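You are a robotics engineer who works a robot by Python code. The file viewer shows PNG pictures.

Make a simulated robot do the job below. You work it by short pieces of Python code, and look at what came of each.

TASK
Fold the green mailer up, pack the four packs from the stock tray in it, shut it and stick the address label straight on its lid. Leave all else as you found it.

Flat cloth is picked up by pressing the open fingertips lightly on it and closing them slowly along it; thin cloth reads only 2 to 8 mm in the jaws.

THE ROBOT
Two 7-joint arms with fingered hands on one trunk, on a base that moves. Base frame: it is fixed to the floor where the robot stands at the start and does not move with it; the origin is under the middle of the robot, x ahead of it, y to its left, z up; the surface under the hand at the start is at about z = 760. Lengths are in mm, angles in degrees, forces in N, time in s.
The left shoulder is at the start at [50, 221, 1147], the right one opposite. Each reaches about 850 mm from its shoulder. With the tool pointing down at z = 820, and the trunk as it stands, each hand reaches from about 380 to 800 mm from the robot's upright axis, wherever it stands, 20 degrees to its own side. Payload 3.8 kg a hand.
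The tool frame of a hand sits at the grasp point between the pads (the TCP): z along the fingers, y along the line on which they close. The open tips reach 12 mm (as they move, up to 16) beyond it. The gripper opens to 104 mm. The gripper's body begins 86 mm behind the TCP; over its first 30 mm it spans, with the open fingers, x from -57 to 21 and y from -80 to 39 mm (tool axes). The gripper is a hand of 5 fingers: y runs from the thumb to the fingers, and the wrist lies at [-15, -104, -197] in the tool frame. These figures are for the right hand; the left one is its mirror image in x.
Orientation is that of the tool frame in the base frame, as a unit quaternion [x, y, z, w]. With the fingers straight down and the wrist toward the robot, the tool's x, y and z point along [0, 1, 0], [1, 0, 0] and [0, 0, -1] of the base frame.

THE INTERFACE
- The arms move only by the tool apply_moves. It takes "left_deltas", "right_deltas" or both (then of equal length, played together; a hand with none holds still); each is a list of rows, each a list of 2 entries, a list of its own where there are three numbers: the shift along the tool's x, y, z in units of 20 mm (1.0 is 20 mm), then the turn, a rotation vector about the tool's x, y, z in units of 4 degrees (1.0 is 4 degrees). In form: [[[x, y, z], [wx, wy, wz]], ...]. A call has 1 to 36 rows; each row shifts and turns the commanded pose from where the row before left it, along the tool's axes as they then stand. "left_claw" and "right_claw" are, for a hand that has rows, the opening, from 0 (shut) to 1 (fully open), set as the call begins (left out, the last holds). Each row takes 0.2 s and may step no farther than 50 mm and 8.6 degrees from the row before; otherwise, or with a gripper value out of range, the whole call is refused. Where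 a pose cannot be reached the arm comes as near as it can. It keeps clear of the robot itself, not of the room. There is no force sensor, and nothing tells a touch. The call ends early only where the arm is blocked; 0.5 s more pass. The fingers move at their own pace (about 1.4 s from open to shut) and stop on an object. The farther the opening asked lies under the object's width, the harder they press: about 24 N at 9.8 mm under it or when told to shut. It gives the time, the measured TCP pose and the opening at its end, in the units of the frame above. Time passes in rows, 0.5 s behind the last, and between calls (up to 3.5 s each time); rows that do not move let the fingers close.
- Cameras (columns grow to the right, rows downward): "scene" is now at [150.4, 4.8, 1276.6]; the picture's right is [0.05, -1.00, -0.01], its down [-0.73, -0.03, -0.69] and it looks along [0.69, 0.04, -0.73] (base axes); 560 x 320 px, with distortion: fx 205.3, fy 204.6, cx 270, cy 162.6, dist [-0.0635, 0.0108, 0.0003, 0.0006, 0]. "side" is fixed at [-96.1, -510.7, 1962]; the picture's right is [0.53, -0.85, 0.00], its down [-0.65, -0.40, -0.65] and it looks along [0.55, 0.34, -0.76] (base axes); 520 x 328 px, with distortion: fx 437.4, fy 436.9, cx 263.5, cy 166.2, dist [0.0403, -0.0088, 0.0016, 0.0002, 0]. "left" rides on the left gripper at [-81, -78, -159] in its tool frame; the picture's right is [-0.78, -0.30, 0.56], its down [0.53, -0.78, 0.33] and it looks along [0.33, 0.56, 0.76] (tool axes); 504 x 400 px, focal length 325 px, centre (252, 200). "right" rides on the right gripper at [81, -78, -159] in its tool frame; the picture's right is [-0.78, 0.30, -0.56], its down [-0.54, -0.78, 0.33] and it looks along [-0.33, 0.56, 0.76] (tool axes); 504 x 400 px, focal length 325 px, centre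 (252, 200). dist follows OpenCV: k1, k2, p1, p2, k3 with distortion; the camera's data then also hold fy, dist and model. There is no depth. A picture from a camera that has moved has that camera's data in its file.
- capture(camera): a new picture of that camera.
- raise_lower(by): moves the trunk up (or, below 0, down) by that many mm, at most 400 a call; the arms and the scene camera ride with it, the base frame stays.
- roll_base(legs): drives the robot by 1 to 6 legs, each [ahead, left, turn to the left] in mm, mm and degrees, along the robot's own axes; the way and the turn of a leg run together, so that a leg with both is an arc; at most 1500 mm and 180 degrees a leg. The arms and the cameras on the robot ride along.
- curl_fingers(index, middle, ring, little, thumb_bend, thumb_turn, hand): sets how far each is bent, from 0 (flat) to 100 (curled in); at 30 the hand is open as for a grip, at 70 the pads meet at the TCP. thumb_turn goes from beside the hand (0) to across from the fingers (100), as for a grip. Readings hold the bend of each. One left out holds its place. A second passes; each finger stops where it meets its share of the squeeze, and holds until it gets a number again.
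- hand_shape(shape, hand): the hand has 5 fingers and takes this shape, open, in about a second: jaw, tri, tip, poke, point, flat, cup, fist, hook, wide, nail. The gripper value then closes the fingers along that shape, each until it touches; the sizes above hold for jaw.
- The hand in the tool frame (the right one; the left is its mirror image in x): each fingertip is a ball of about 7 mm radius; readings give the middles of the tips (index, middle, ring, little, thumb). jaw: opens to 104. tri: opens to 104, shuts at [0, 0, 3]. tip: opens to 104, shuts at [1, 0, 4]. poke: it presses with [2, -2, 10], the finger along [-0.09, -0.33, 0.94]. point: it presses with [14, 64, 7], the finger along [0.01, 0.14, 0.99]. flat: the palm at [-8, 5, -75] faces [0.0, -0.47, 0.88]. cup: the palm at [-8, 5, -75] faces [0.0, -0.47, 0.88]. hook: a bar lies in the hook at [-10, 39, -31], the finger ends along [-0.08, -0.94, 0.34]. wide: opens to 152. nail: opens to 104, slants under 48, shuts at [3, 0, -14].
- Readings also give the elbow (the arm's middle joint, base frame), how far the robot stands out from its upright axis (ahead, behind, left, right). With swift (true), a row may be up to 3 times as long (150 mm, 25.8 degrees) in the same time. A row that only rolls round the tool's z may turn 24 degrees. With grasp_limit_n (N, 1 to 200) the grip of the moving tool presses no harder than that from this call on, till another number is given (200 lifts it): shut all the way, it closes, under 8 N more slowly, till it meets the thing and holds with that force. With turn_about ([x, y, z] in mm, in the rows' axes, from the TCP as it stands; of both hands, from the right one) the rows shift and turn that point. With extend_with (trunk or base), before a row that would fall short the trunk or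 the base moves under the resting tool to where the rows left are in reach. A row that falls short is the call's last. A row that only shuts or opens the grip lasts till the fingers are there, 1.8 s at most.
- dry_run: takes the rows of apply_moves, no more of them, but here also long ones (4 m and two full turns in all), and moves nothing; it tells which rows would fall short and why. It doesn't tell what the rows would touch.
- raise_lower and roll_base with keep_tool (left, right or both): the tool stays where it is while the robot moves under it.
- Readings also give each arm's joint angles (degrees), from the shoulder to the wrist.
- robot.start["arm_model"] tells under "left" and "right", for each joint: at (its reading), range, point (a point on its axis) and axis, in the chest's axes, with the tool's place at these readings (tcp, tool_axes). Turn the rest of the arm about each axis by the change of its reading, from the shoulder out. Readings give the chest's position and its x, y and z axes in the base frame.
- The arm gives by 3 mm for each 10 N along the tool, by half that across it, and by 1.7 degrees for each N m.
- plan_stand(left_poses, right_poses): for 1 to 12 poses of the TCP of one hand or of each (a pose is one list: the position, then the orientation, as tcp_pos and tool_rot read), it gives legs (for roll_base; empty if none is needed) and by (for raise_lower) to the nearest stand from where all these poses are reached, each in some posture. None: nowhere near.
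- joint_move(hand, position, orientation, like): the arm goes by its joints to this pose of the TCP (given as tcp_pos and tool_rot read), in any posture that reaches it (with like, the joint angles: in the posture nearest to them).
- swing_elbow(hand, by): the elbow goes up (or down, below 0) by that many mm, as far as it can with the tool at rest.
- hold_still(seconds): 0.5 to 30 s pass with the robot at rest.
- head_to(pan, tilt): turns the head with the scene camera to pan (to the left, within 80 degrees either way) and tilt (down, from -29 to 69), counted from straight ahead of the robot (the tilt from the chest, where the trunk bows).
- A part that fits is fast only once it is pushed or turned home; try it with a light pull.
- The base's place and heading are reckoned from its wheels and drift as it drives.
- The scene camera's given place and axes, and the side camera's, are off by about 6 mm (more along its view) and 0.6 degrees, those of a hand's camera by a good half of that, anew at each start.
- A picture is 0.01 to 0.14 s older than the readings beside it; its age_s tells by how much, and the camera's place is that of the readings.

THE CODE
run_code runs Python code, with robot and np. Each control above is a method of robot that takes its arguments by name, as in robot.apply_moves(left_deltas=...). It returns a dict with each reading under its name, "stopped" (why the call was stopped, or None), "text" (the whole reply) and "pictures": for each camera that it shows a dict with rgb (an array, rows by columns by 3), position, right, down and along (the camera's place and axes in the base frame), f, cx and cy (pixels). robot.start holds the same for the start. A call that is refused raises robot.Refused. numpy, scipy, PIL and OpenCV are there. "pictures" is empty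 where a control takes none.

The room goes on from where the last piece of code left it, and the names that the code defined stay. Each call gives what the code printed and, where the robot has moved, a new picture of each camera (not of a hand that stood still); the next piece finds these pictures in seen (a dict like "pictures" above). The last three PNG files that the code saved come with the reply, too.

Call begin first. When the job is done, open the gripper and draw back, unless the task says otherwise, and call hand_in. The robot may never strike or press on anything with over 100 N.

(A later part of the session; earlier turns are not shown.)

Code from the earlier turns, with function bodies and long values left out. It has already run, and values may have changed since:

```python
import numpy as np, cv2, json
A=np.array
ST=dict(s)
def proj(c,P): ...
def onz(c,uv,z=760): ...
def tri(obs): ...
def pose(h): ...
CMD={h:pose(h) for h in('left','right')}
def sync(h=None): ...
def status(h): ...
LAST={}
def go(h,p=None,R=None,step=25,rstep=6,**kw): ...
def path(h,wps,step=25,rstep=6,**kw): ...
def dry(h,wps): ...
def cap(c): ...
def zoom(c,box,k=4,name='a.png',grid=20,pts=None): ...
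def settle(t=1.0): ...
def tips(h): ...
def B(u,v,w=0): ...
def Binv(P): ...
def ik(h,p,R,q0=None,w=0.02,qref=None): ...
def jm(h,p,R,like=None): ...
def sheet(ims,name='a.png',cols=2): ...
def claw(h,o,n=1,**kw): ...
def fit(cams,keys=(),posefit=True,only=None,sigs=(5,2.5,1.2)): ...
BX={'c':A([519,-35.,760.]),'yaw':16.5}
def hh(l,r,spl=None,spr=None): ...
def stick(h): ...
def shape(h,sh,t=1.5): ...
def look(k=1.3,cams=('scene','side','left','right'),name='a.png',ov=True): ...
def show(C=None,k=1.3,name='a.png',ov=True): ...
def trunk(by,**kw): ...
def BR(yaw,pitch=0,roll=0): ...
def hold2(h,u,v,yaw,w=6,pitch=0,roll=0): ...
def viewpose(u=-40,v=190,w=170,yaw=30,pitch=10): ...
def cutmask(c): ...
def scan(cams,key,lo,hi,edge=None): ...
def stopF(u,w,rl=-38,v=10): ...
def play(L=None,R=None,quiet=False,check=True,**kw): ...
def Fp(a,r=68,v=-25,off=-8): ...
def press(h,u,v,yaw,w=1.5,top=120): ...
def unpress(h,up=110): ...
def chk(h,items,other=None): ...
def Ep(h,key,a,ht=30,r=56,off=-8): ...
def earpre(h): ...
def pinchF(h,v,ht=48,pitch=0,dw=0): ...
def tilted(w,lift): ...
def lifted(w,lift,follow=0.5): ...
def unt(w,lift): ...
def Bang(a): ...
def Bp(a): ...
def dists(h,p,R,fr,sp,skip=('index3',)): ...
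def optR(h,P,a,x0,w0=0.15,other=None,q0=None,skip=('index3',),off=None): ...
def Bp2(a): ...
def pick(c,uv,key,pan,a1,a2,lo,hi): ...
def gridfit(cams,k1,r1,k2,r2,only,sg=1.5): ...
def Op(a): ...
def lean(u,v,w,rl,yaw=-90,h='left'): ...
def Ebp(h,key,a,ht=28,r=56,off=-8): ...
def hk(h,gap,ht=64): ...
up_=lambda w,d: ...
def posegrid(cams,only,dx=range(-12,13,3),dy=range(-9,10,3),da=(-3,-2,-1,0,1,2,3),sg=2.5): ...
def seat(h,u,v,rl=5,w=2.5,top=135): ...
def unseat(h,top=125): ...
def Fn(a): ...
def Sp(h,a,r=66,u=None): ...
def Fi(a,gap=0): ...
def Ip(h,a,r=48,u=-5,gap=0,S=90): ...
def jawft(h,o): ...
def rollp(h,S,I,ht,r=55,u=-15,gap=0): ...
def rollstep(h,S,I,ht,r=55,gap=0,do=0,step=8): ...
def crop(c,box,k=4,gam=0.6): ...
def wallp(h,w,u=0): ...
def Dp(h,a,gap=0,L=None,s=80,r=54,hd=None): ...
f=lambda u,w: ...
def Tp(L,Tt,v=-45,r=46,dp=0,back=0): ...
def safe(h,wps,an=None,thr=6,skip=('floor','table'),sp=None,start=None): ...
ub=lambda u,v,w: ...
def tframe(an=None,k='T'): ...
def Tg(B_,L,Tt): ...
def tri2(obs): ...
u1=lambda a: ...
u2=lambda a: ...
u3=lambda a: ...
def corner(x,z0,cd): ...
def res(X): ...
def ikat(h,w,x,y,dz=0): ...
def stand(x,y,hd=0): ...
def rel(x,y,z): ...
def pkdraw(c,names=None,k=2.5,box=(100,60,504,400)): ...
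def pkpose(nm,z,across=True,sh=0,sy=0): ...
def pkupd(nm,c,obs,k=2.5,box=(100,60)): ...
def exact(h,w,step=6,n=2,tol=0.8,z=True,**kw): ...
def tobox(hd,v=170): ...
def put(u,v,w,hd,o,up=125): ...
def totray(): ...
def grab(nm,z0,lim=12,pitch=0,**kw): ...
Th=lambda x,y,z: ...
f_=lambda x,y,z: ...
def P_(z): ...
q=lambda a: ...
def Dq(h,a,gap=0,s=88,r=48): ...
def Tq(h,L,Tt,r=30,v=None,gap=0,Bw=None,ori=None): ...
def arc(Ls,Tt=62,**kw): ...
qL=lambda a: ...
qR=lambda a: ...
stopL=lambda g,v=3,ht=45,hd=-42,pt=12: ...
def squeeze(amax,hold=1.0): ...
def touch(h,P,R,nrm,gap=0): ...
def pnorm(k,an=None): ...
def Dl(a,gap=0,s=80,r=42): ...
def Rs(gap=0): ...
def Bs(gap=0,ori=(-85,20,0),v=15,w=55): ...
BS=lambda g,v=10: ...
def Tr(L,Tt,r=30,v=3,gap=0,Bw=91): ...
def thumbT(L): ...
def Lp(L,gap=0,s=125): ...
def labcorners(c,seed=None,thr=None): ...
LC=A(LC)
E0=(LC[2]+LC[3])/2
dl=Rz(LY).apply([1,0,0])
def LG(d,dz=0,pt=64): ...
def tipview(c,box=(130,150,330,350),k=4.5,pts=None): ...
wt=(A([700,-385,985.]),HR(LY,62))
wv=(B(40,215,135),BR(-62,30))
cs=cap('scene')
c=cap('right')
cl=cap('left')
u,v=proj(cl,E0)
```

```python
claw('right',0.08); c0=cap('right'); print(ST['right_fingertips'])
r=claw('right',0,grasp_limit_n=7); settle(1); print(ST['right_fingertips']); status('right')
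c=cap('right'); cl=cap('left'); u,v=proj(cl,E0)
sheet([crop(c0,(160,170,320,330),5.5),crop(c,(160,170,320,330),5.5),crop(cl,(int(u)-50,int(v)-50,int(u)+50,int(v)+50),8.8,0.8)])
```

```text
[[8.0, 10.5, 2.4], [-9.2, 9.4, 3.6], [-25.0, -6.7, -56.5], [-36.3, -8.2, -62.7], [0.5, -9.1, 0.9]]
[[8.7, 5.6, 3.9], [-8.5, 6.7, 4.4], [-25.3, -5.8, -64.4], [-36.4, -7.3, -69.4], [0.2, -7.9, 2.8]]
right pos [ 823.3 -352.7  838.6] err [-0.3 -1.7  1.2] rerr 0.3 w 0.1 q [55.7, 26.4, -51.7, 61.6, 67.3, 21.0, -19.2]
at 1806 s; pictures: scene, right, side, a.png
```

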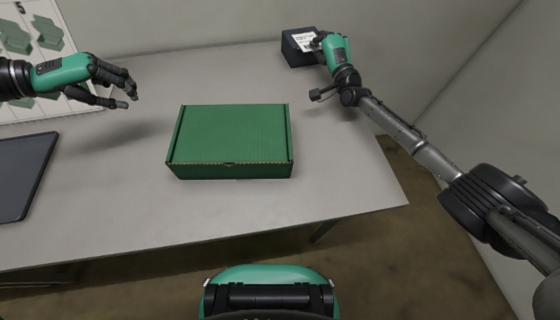

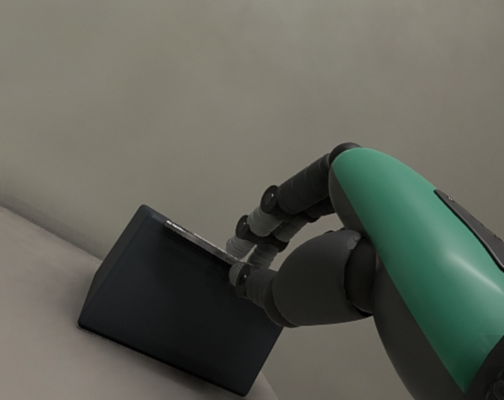

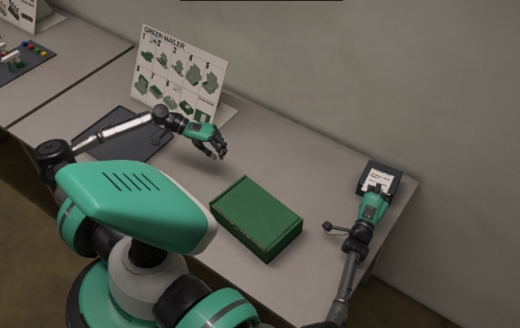

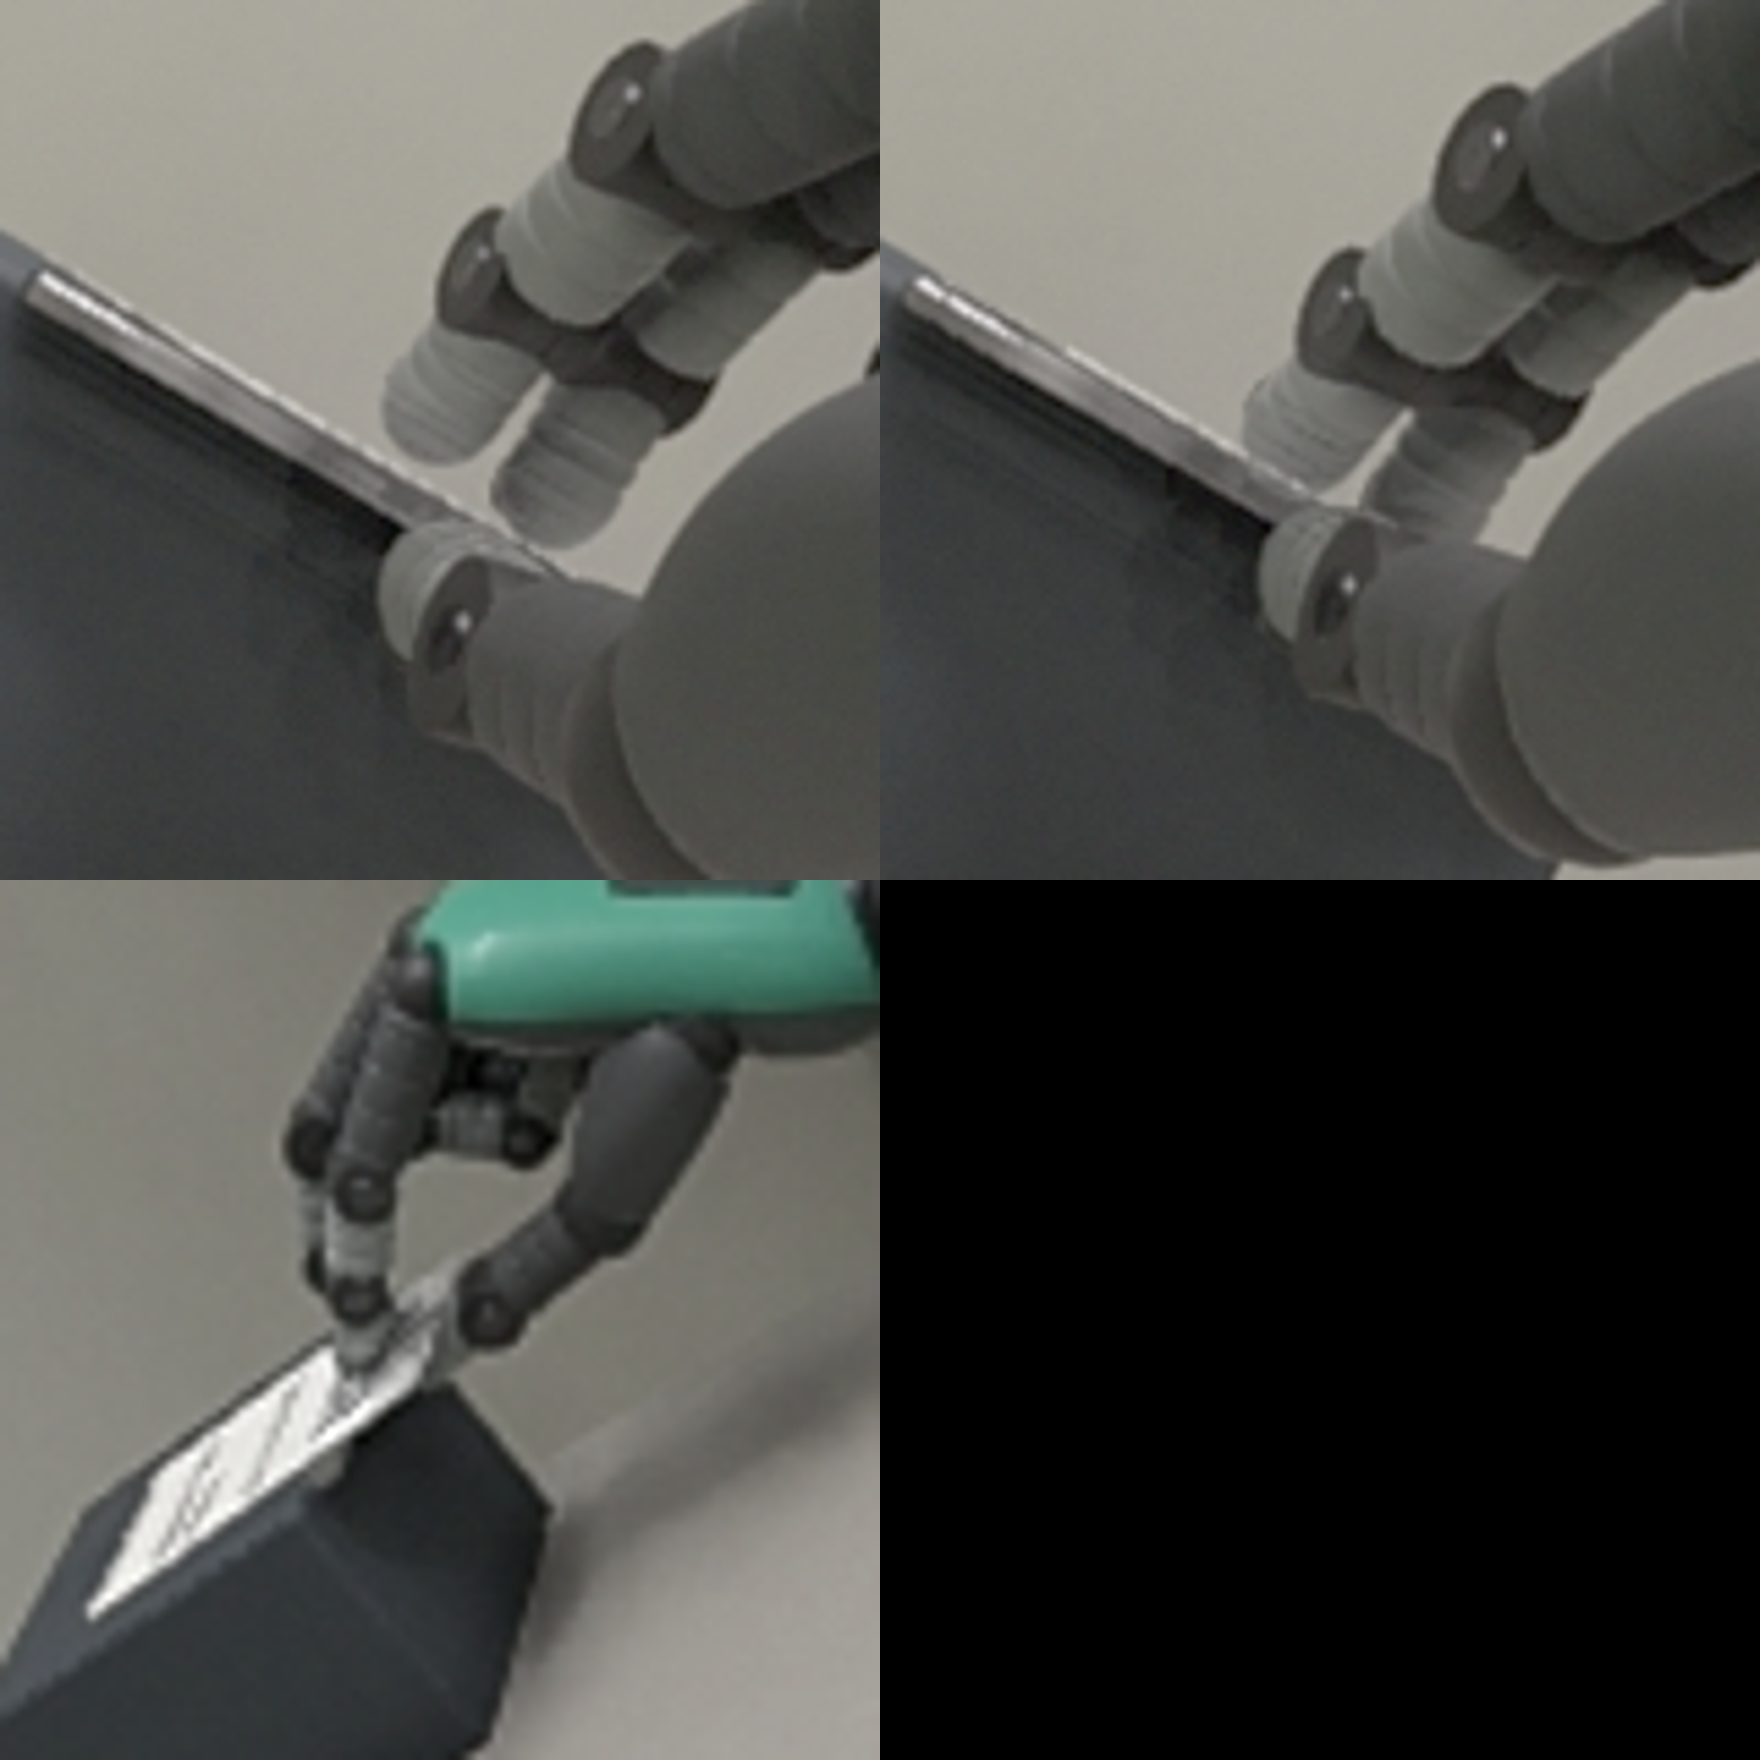

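```python
def lview(extra=None):
    c=cap('right'); cl=cap('left'); u,v=proj(cl,pose('right')[0]+30*dl)
    u=int(np.clip(u,60,444)); v=int(np.clip(v,60,340))
    sheet([crop(c,(90,150,310,370),4,0.7),crop(cl,(u-60,v-60,u+60,v+60),7.3,0.8)]); print(A(ST['right_fingertips'])[[0,1,4]].tolist()); return c,cl
p0,R0=CMD['right']
go('right',p0+A([0,0,10])+1*dl,R0,step=3); c,cl=lview()
```

```text
right pos [ 824.4 -351.8  847.7] err [-0.2 -0.9  0.3] rerr 0.4 w 0.1 q [55.3, 26.5, -49.9, 63.2, 68.2, 19.1, -21.1]
[[8.7, 5.6, 3.9], [-8.9, 5.9, 3.7], [-0.1, -5.8, 3.2]]
at 1807 s; pictures: scene, right, side, a.png
```

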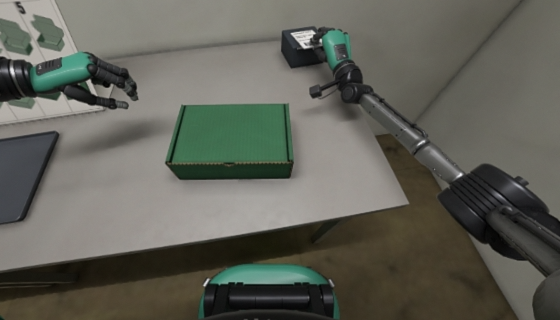

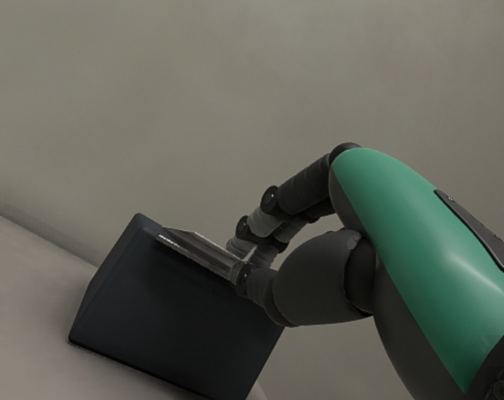

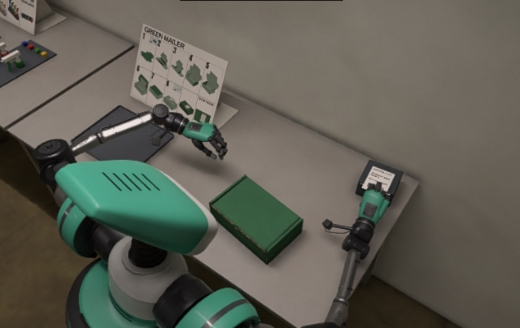

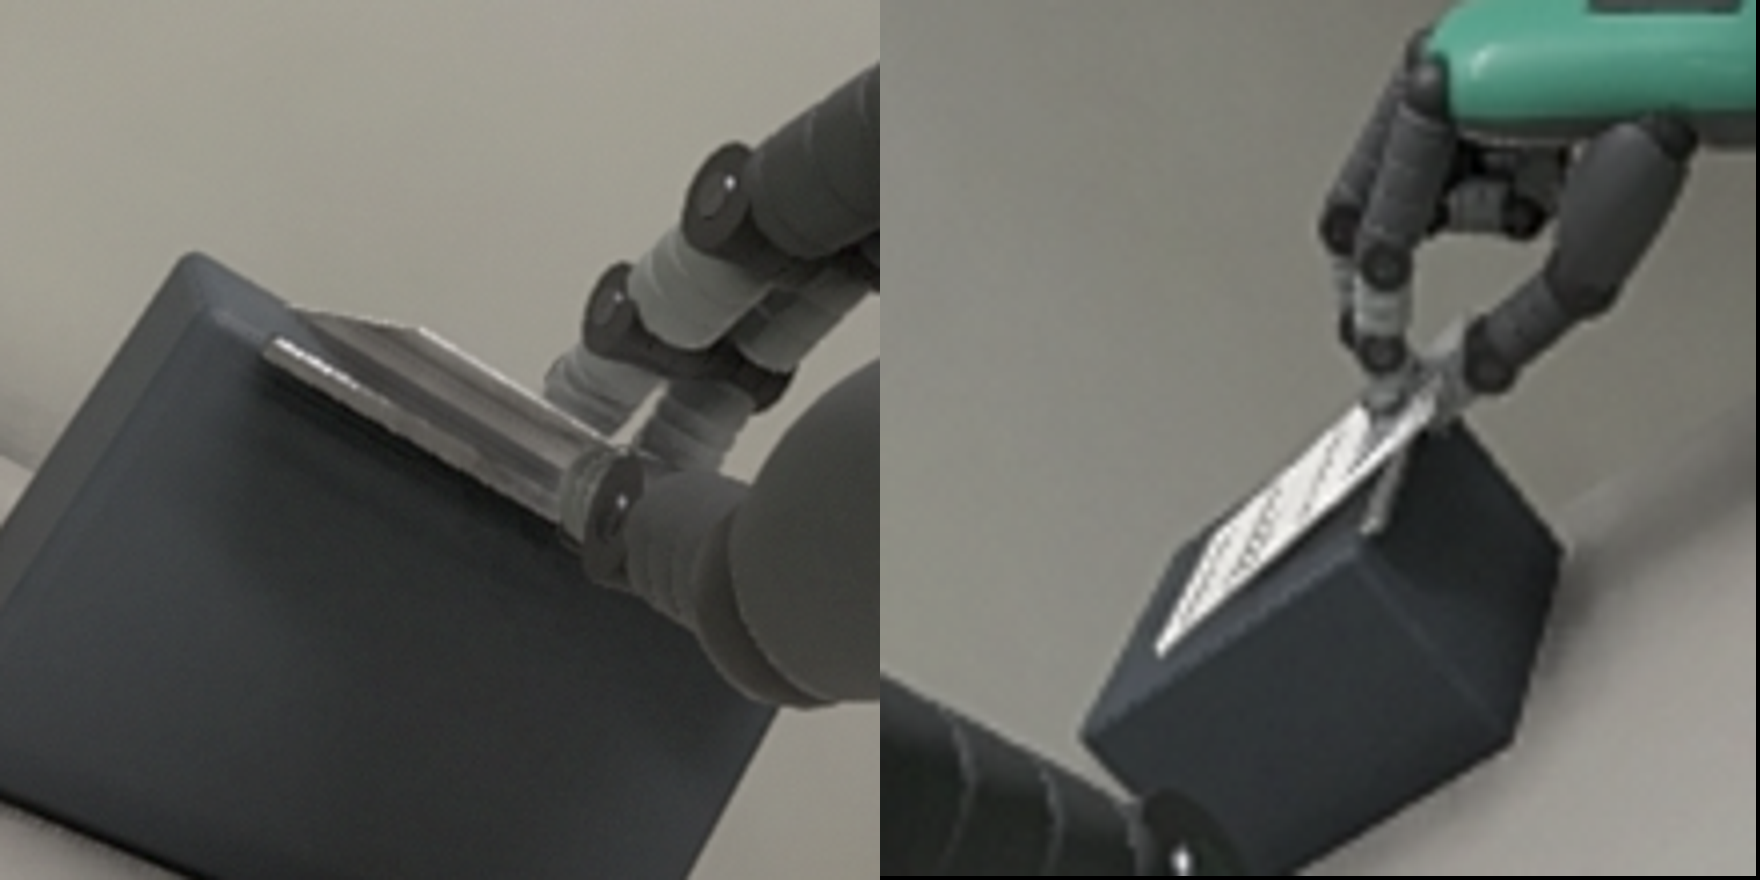

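```python
path('right',[(p0+A([0,0,25])+4*dl,R0),(p0+A([0,0,45])+10*dl,R0)],step=4); c,cl=lview()
```

```text
right pos [ 832.1 -351.6  882.1] err [-1.5 -1.5 -0.3] rerr 0.4 w 0.1 q [55.3, 25.2, -43.6, 66.1, 71.0, 12.8, -27.6]
[[8.6, 4.7, 3.2], [-7.5, 5.0, 3.2], [-0.3, -6.3, 1.9]]
at 1810 s; pictures: scene, right, side, a.png
```

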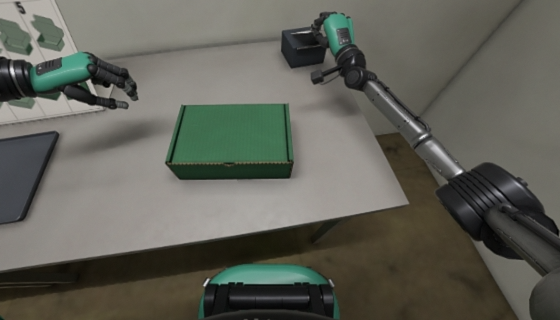

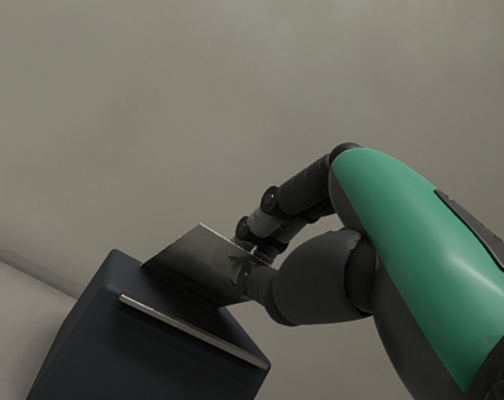

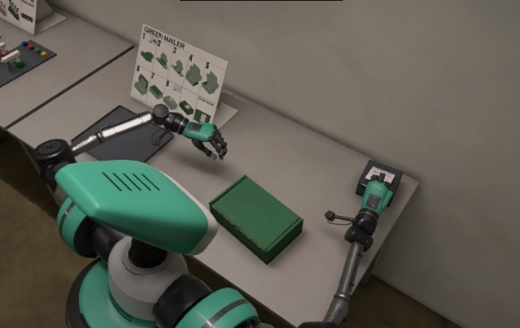

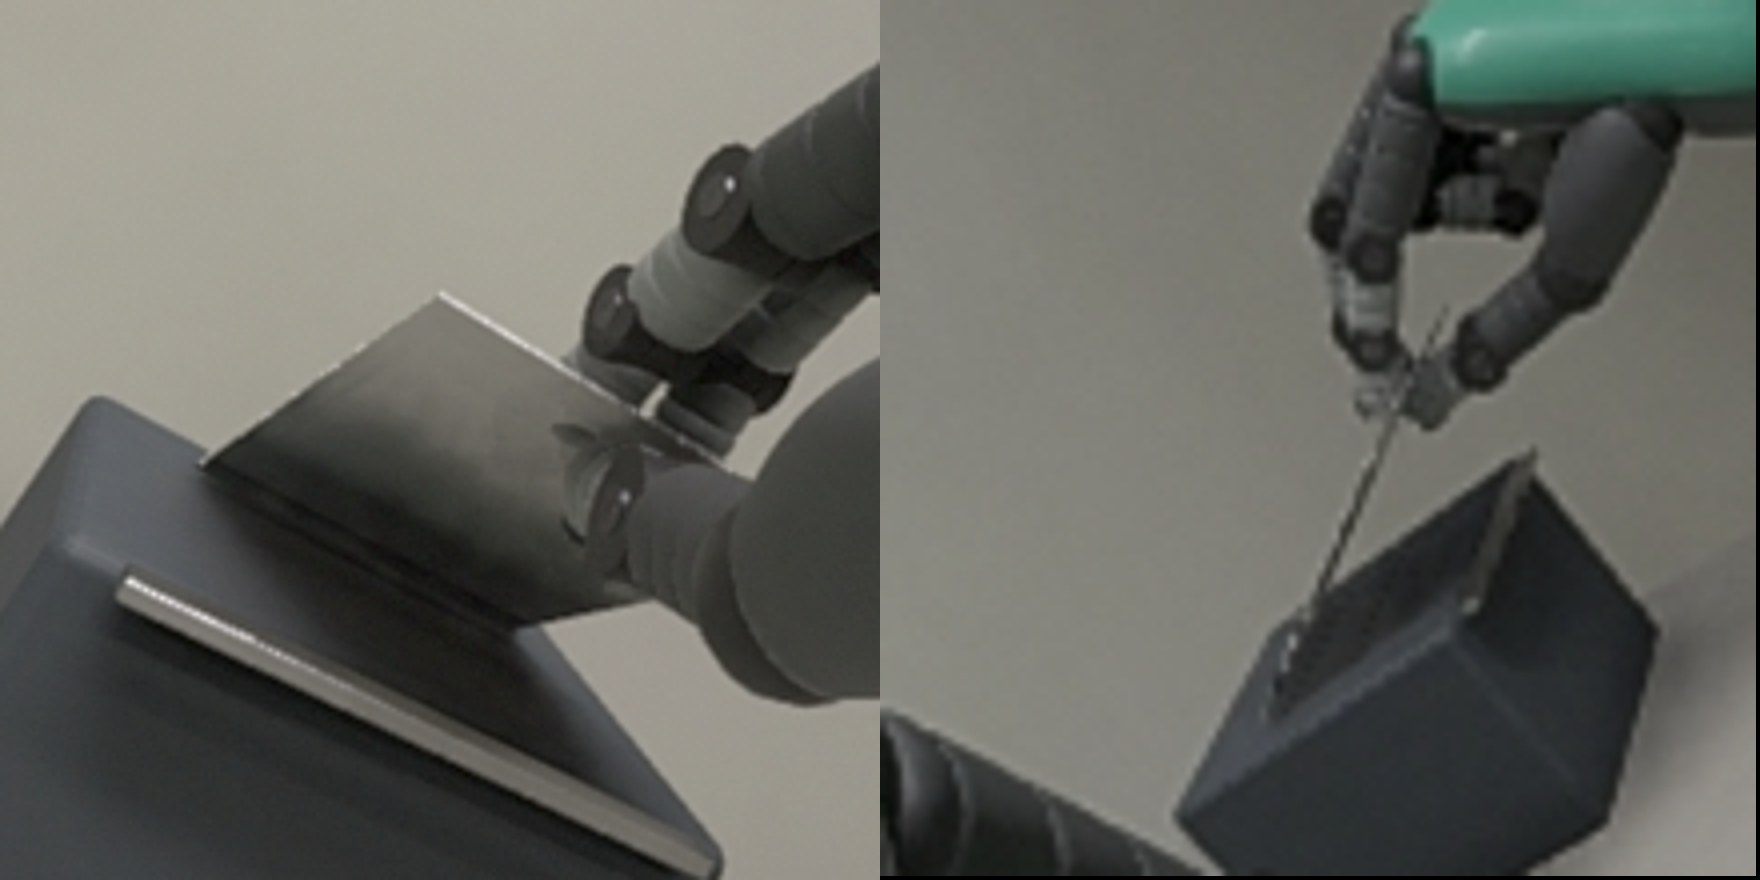

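```python
path('right',[(p0+A([0,0,60])+13*dl,R0),(p0+A([0,0,85])+13*dl,R0)],step=4); c,cl=lview()
```

```text
right pos [ 834.8 -349.1  922.3] err [-1.8  0.7 -0.1] rerr 0.4 w 0.1 q [51.1, 18.6, -27.6, 70.7, 72.4, 1.0, -41.5]
[[8.6, 4.7, 3.2], [-7.5, 5.0, 3.2], [-0.3, -6.3, 1.9]]
at 1812 s; pictures: scene, right, side, a.png
```

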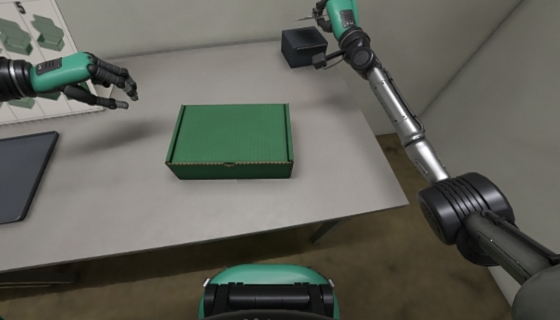

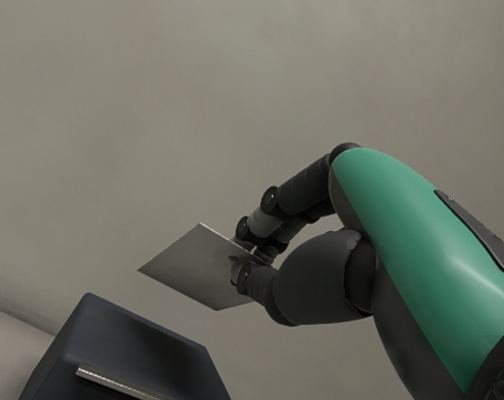

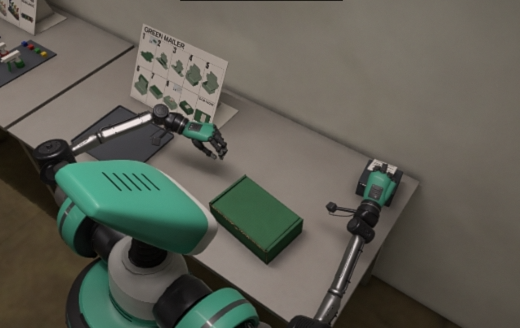

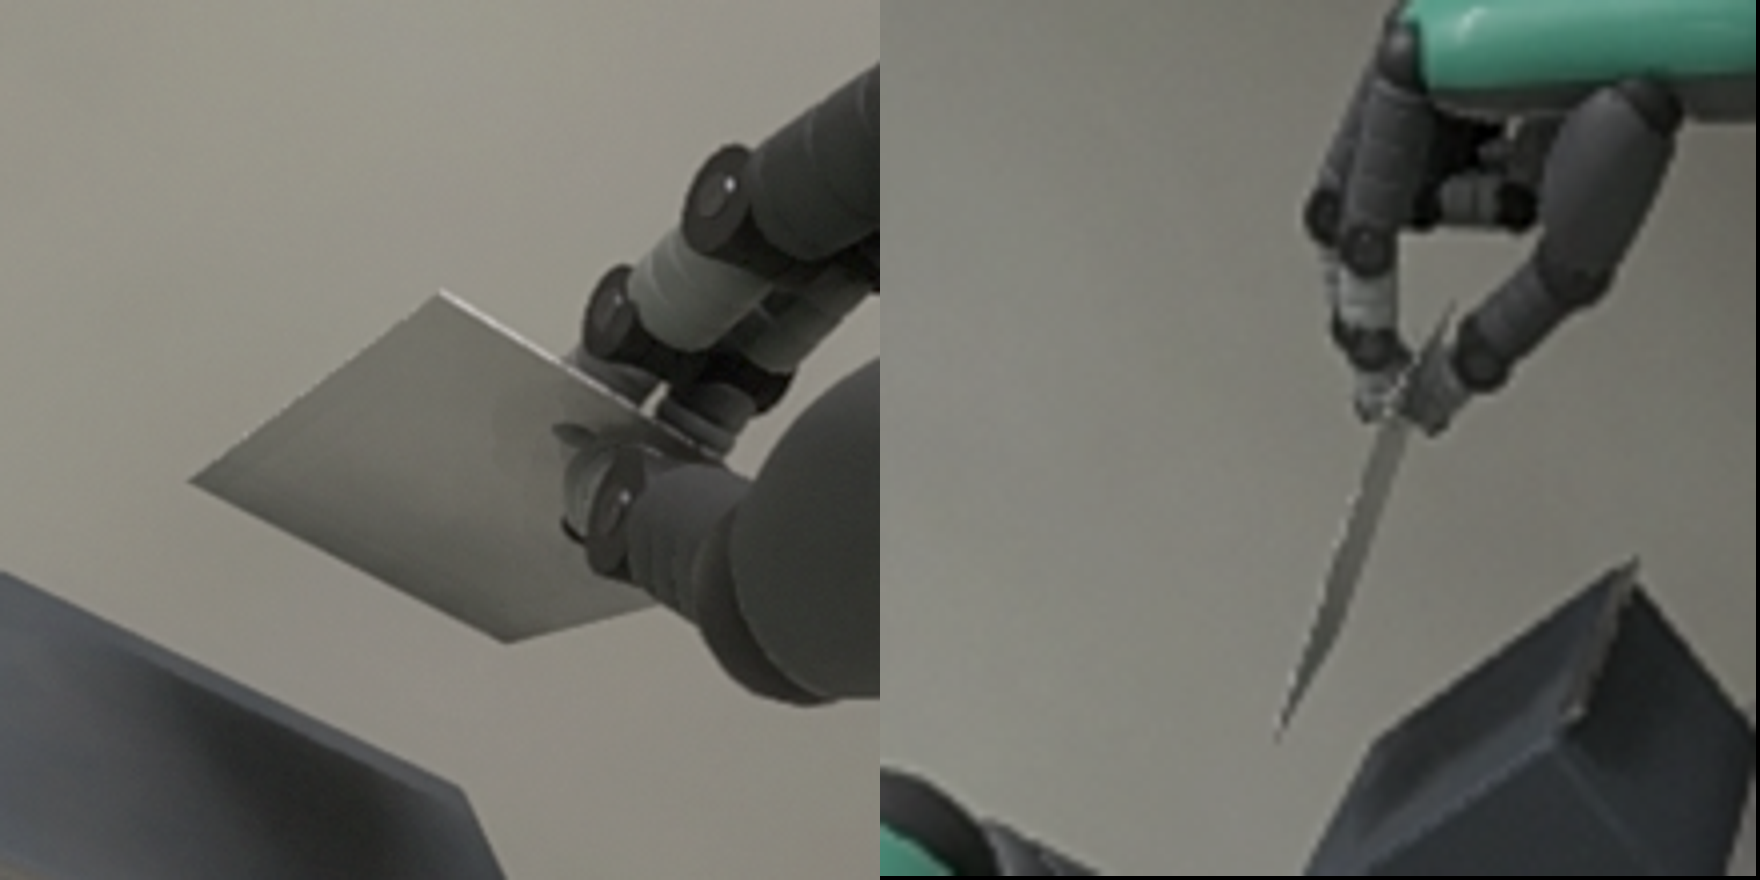

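```python
trunk(80); sync()
stand(5,25,-10)
status('right'); status('left'); print(ST['right_elbow'])
BX['yaw']=-10.0; BX['c'][:2]=[552.5,-72.5]
wr=[(B(10,-130,230),BR(6,64)),(B(-28,-20,185),BR(0,64))]
d=dry('right',wr+[(B(-42,-20,98),BR(0,64))])
for w in wr+[(B(-42,-20,98),BR(0,64))]: print(ik('right',*w))
```

```text
None [90.2, -53.5, 1179.2] [0.1098, -0.0236, 0.9937] [-251.0, 206.0]
None [-0.6, 25.5, -10.0] [812.0, 387.0, 525.0, 374.0]
right pos [ 761.  -242.  1001.3] err [0. 0. 0.] rerr 0.0 w 0.1 q [53.7, 18.7, -36.4, 58.3, 41.5, 7.6, -4.2]
left pos [542.9 227.4 973.9] err [0. 0. 0.] rerr 0.0 w 15.8 q [17.1, 48.7, 8.0, 96.5, 106.4, -74.7, -58.4]
[212.6, -316.9, 1000.7]
every row is in reach
right fingertips at the last pose, as now bent (base frame): [[515.0, -78.0, 861.0], [511.0, -93.0, 862.0], [444.0, -99.0, 883.0], [437.0, -110.0, 884.0], [508.0, -85.0, 852.0]]
(array([ 26.60376974,  47.31147962, -48.10529797, 119.61732238,
       124.60466899,  47.64982887, -85.20411283]), np.float64(0.05841597981849662))
(array([  -2.00492318,   -1.74870459,  -31.14428584,  111.09389331,
         87.75357084,   28.71640903, -100.43751613]), np.float64(0.08954150478098065))
(array([  2.02363839,   8.94530807, -39.97168335,  98.69858135,
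        76.86041201,  42.02334947, -76.82154546]), np.float64(0.039102494627749784))
at 1816 s; pictures: scene, right, left, side
```

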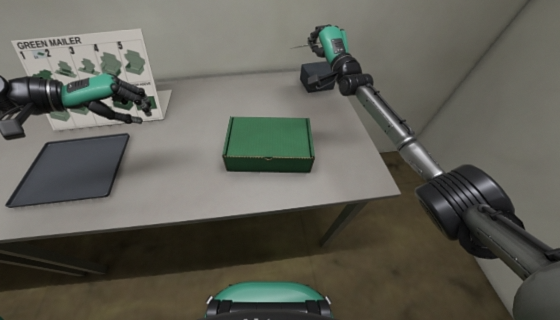

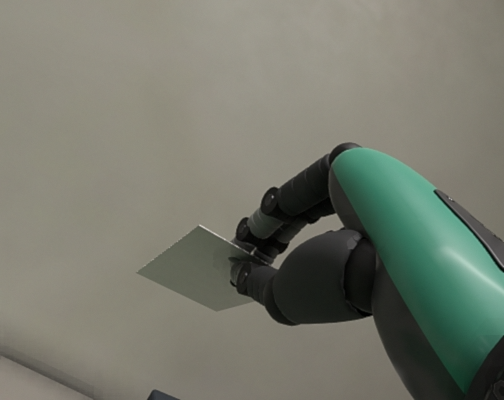

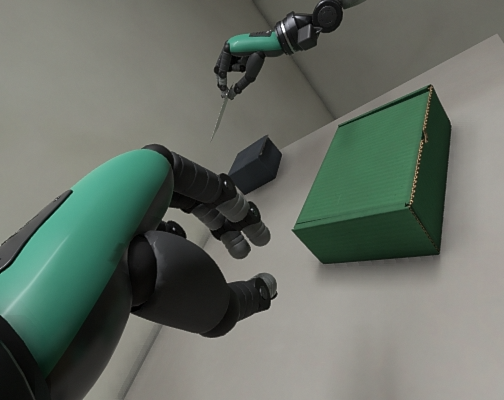

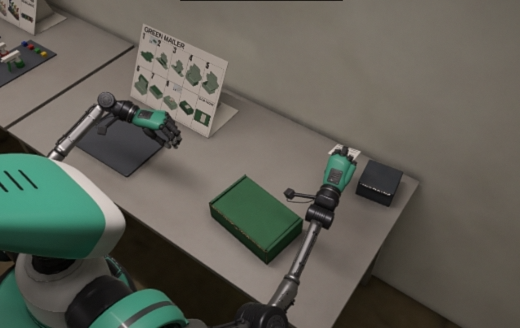

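```python
wv=(B(45,185,185),BR(-70,8)); go('left',*wv,step=20)
C={n:cap(n) for n in('left',)}; cbox=C['left']
fit([cbox],(),only=['F','L','PL','PR','SL'],sigs=(4,2.5,1.2))
wr=[(B(10,-130,225),BR(6,64)),(B(-28,-20,180),BR(0,64))]
safe('right',wr); path('right',wr,step=15)
C=look()
```

```text
left pos [628.3 102.6 945.2] err [-0.6  0.7  0.2] rerr 0.1 w 15.8 q [58.2, 32.2, -28.8, 71.1, 81.6, -82.5, -52.9]
fit [554.1 -73.9 760. ] -11.3 {}
right path clearance {} hands 174
right pos [522.  -88.2 941.4] err [-0.8 -0.2  1.4] rerr 0.2 w 0.1 q [9.3, 11.9, -43.6, 109.7, -82.0, -46.7, 82.1]
at 1825 s; pictures: scene, right, left, side, a.png
```

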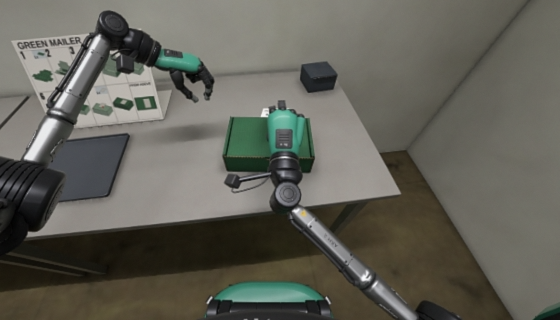

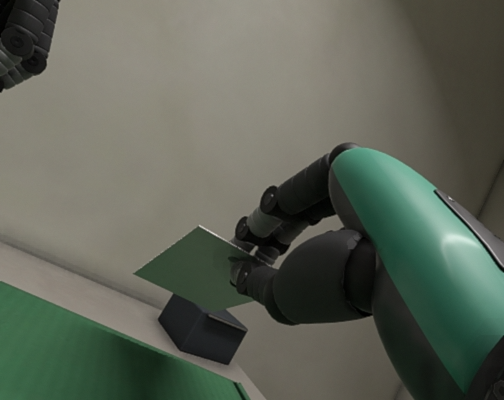

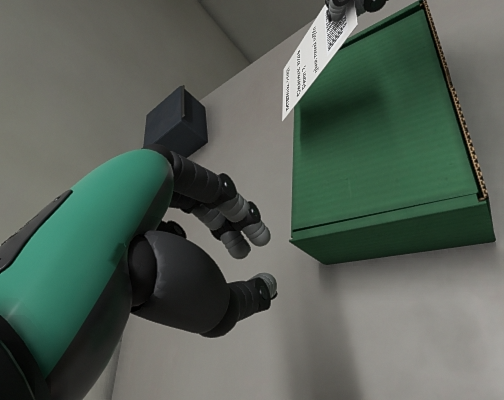

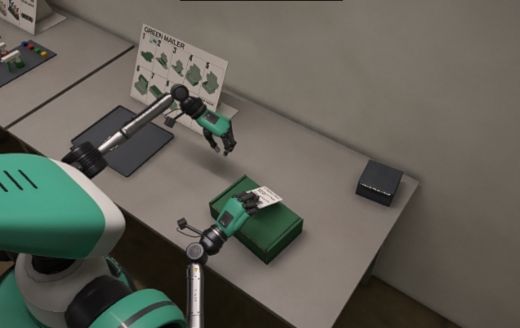

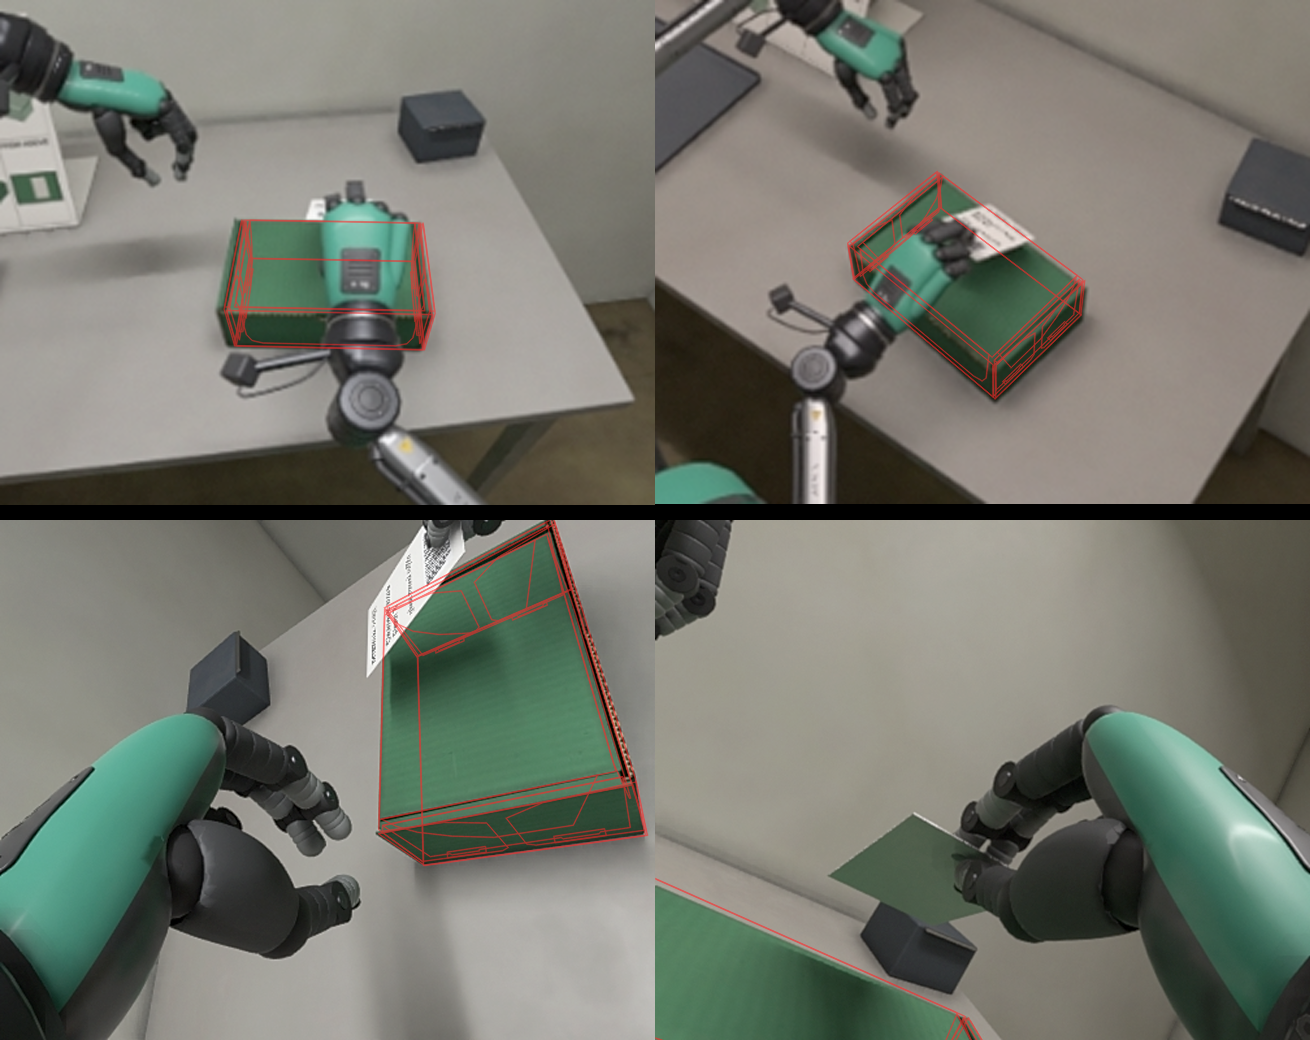

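```python
BX['yaw']=-10.6
exact('right',(B(-28,-20,155),BR(0,64)),step=8)
C={n:cap(n) for n in('scene','side','left','right')}; LAST['C']=C
sheet([zoom(C['left'],(270,0,504,260),4.2,None,20),zoom(C['right'],(60,180,300,400),4.2,None,20)])
```

```text
right at [524.2 -87.3 914.8] off [ 1.3  1.1 -0.2] cmd-off [ 1.1  0.6 -0.5]
at 1827 s; pictures: scene, right, side
```

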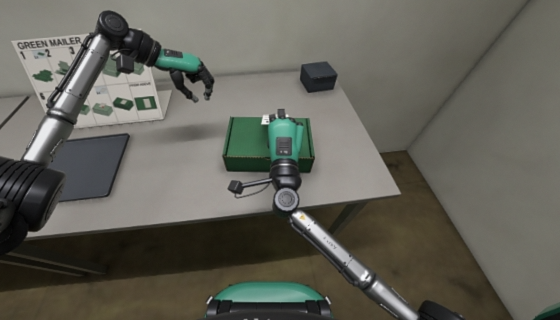

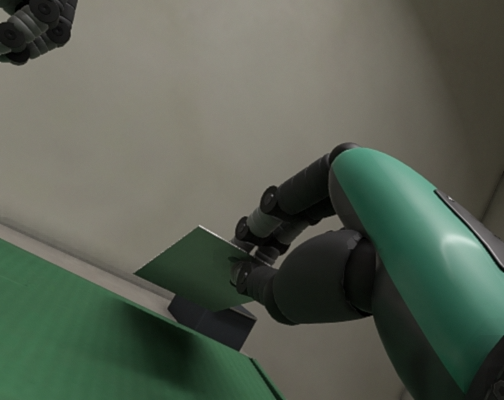

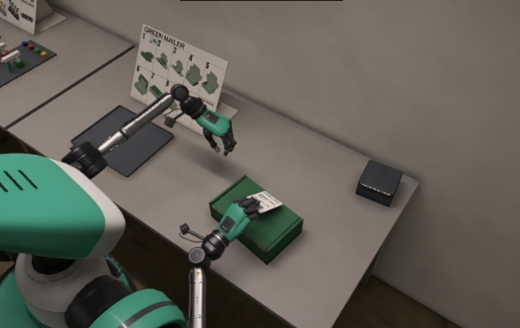

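```python
sheet([zoom(C['left'],(270,0,504,260),3.6,None,20),zoom(C['right'],(100,200,300,400),4,None,20)],'b.png')
```

```text
at 1827 s; pictures: b.png
```

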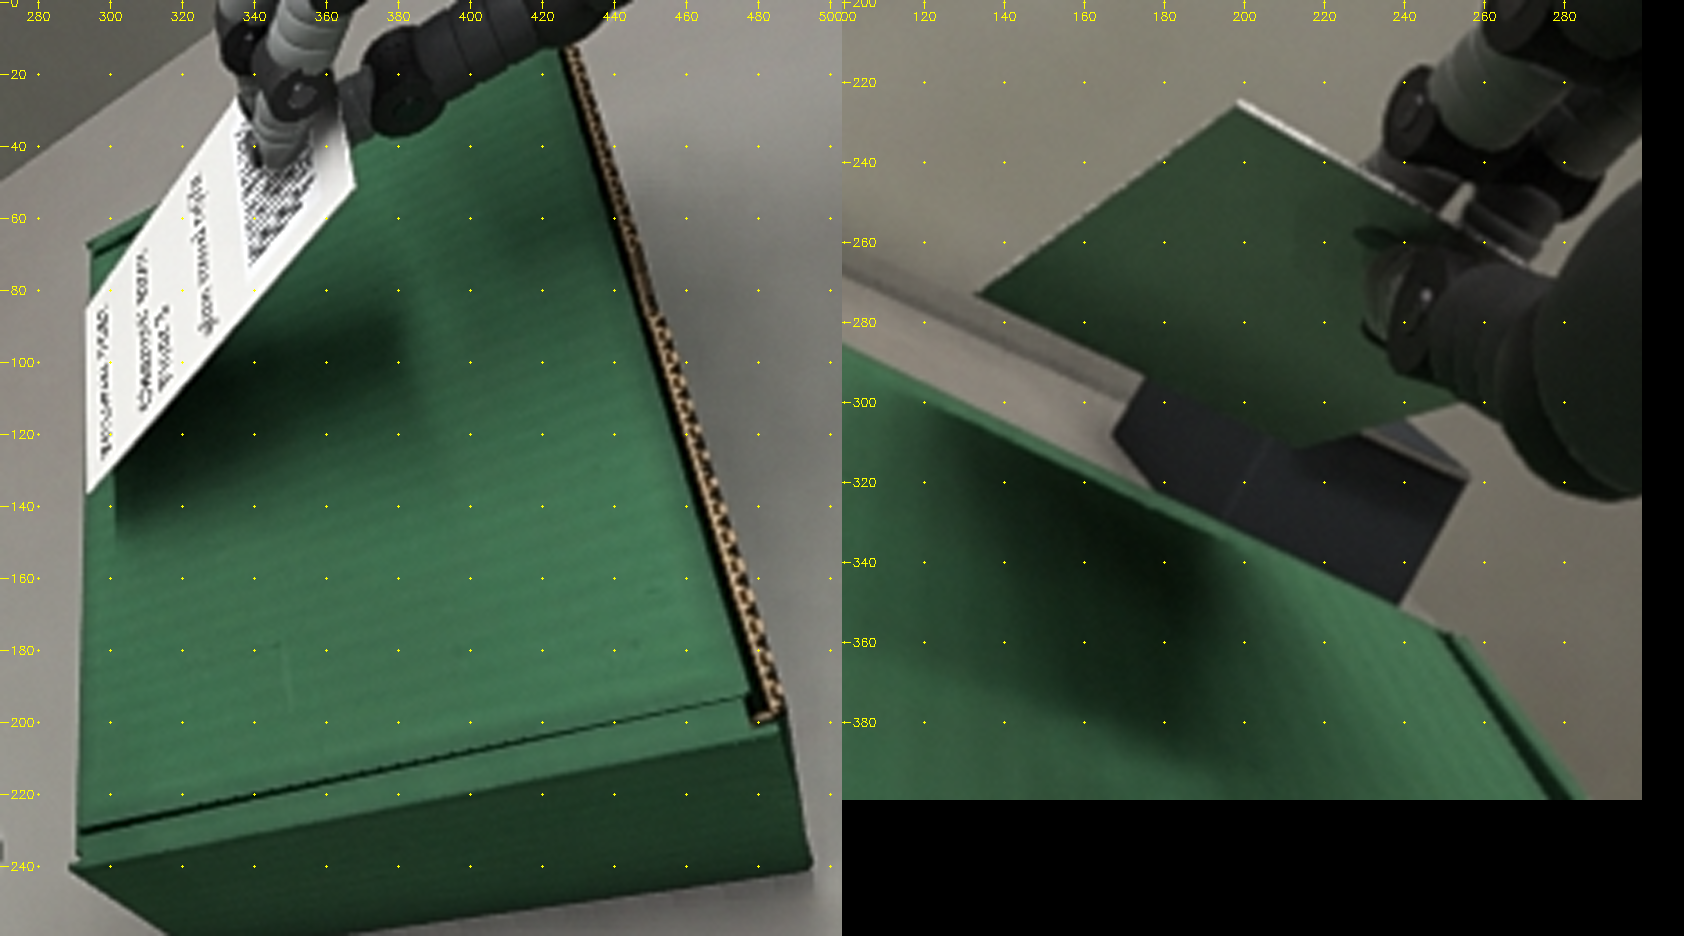

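```python
cl,c=C['left'],C['right']
Lp3=[tri([(cl,a),(c,b)]) for a,b in[((293.5,136.8),(132.5,273)),((293,85),(213.5,311.5)),((368.3,51.5),(198.3,224))]]
for p,e in Lp3: print(p.round(1),np.round(e,1),Binv(p).round(1))
FLp,FRp,NLp=[p for p,e in Lp3]
ang=lambda d:round(float(np.degrees(np.arctan2(d[1],d[0]))),2)
print('label long edge',ang(FLp-NLp),np.linalg.norm(FLp-NLp).round(1),'far edge',ang(FLp-FRp)-90,np.linalg.norm(FLp-FRp).round(1))
z=841
bl,br,fl_=[onz(cl,uv,z) for uv in[(288,240),(293.2,67),(486,203.5)]]
f1,f2=onz(cl,(427,12),839),onz(cl,(486,196),839)
print('left cam: back',ang(bl-br)-90,np.linalg.norm(bl-br).round(1),'side',ang(bl-fl_),np.linalg.norm(bl-fl_).round(1),'front',ang(f2-f1)-90,Binv(bl).round(1),Binv(br).round(1),Binv(fl_).round(1))
h1,h2=onz(c,(100,286),z),onz(c,(250,357),z); print('right cam hinge',ang(h1-h2)-90,Binv(h1).round(1),Binv(h2).round(1))
print('corner',Binv(tri([(cl,(293.2,67)),(c,(255,358))])[0]))
p,R=pose('right'); print([R.inv().apply(q_-p).round(1) for q_ in(FLp,FRp,NLp)])
```

```text
[622.3 -69.1 860.4] [0.2 0.2] [ 66.1  17.2 100.4]
[ 608.  -145.   862.9] [0.5 0.6] [ 66.1 -60.  102.9]
[524.  -49.1 917.5] [0.2 0.3] [-34.1  18.8 157.5]
label long edge -11.52 115.4 far edge -10.620000000000005 77.2
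left cam: back -11.269999999999996 251.4 side -11.79 160.2 front -10.980000000000004 [ 82.4 125.5  81. ] [  79.5 -125.9   81. ] [-77.8 128.8  81. ]
right cam hinge -9.5 [66.  32.6 81. ] [  68.9 -116.1   81. ]
corner [  80.80808816 -129.31117436   78.89719482]
[array([ 36.1,  -8.3, 107.4]), array([-41.1,  -6.1, 106.5]), array([37.5, -0.7, -7.7])]
at 1827 s; pictures: none, as the robot has not moved
```

```python
BX['yaw']=-10.8
t0=Binv(pose('right')[0]); fm=Binv((FLp+FRp)/2); print(t0.round(1),fm.round(1))
dv=-20-fm[1]; Dd=np.hypot(fm[0]-t0[0],fm[2]-t0[2]); RL=CMD['right'][1]; UF=57.0; WF=80.5
def LP(w):
    h=min(w-WF,t0[2]-fm[2]); return (B(UF-np.sqrt(Dd**2-h**2),t0[1]+dv,w),RL)
exact('right',LP(143),step=5)
c_a=cap('left')
path('right',[LP(w) for w in(137,132,126)],step=3)
C={n:cap(n) for n in('left','right')}
TG=A([B(u,v,80.5) for u,v in[(57,18.5),(57,-58.5),(-57,-58.5),(-57,18.5)]])
sheet([zoom(c_a,(280,20,440,180),5,None,20,TG),zoom(C['left'],(280,20,440,180),5,None,20,TG),zoom(C['right'],(100,200,300,360),4,None,20,TG)],'b.png')
```

```text
[-26.9 -18.8 154.8] [ 66.2 -21.2 101.6]
right at [514.  -85.7 902.8] off [-1.4 -1.3 -0.2] cmd-off [-0.  -0.3 -0.6]
right pos [510.  -83.4 886. ] err [-1.5  0.3  0. ] rerr 0.2 w 0.1 q [8.0, 13.8, -46.5, 102.8, -90.9, -48.8, 94.7]
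at 1831 s; pictures: scene, right, side, b.png
```

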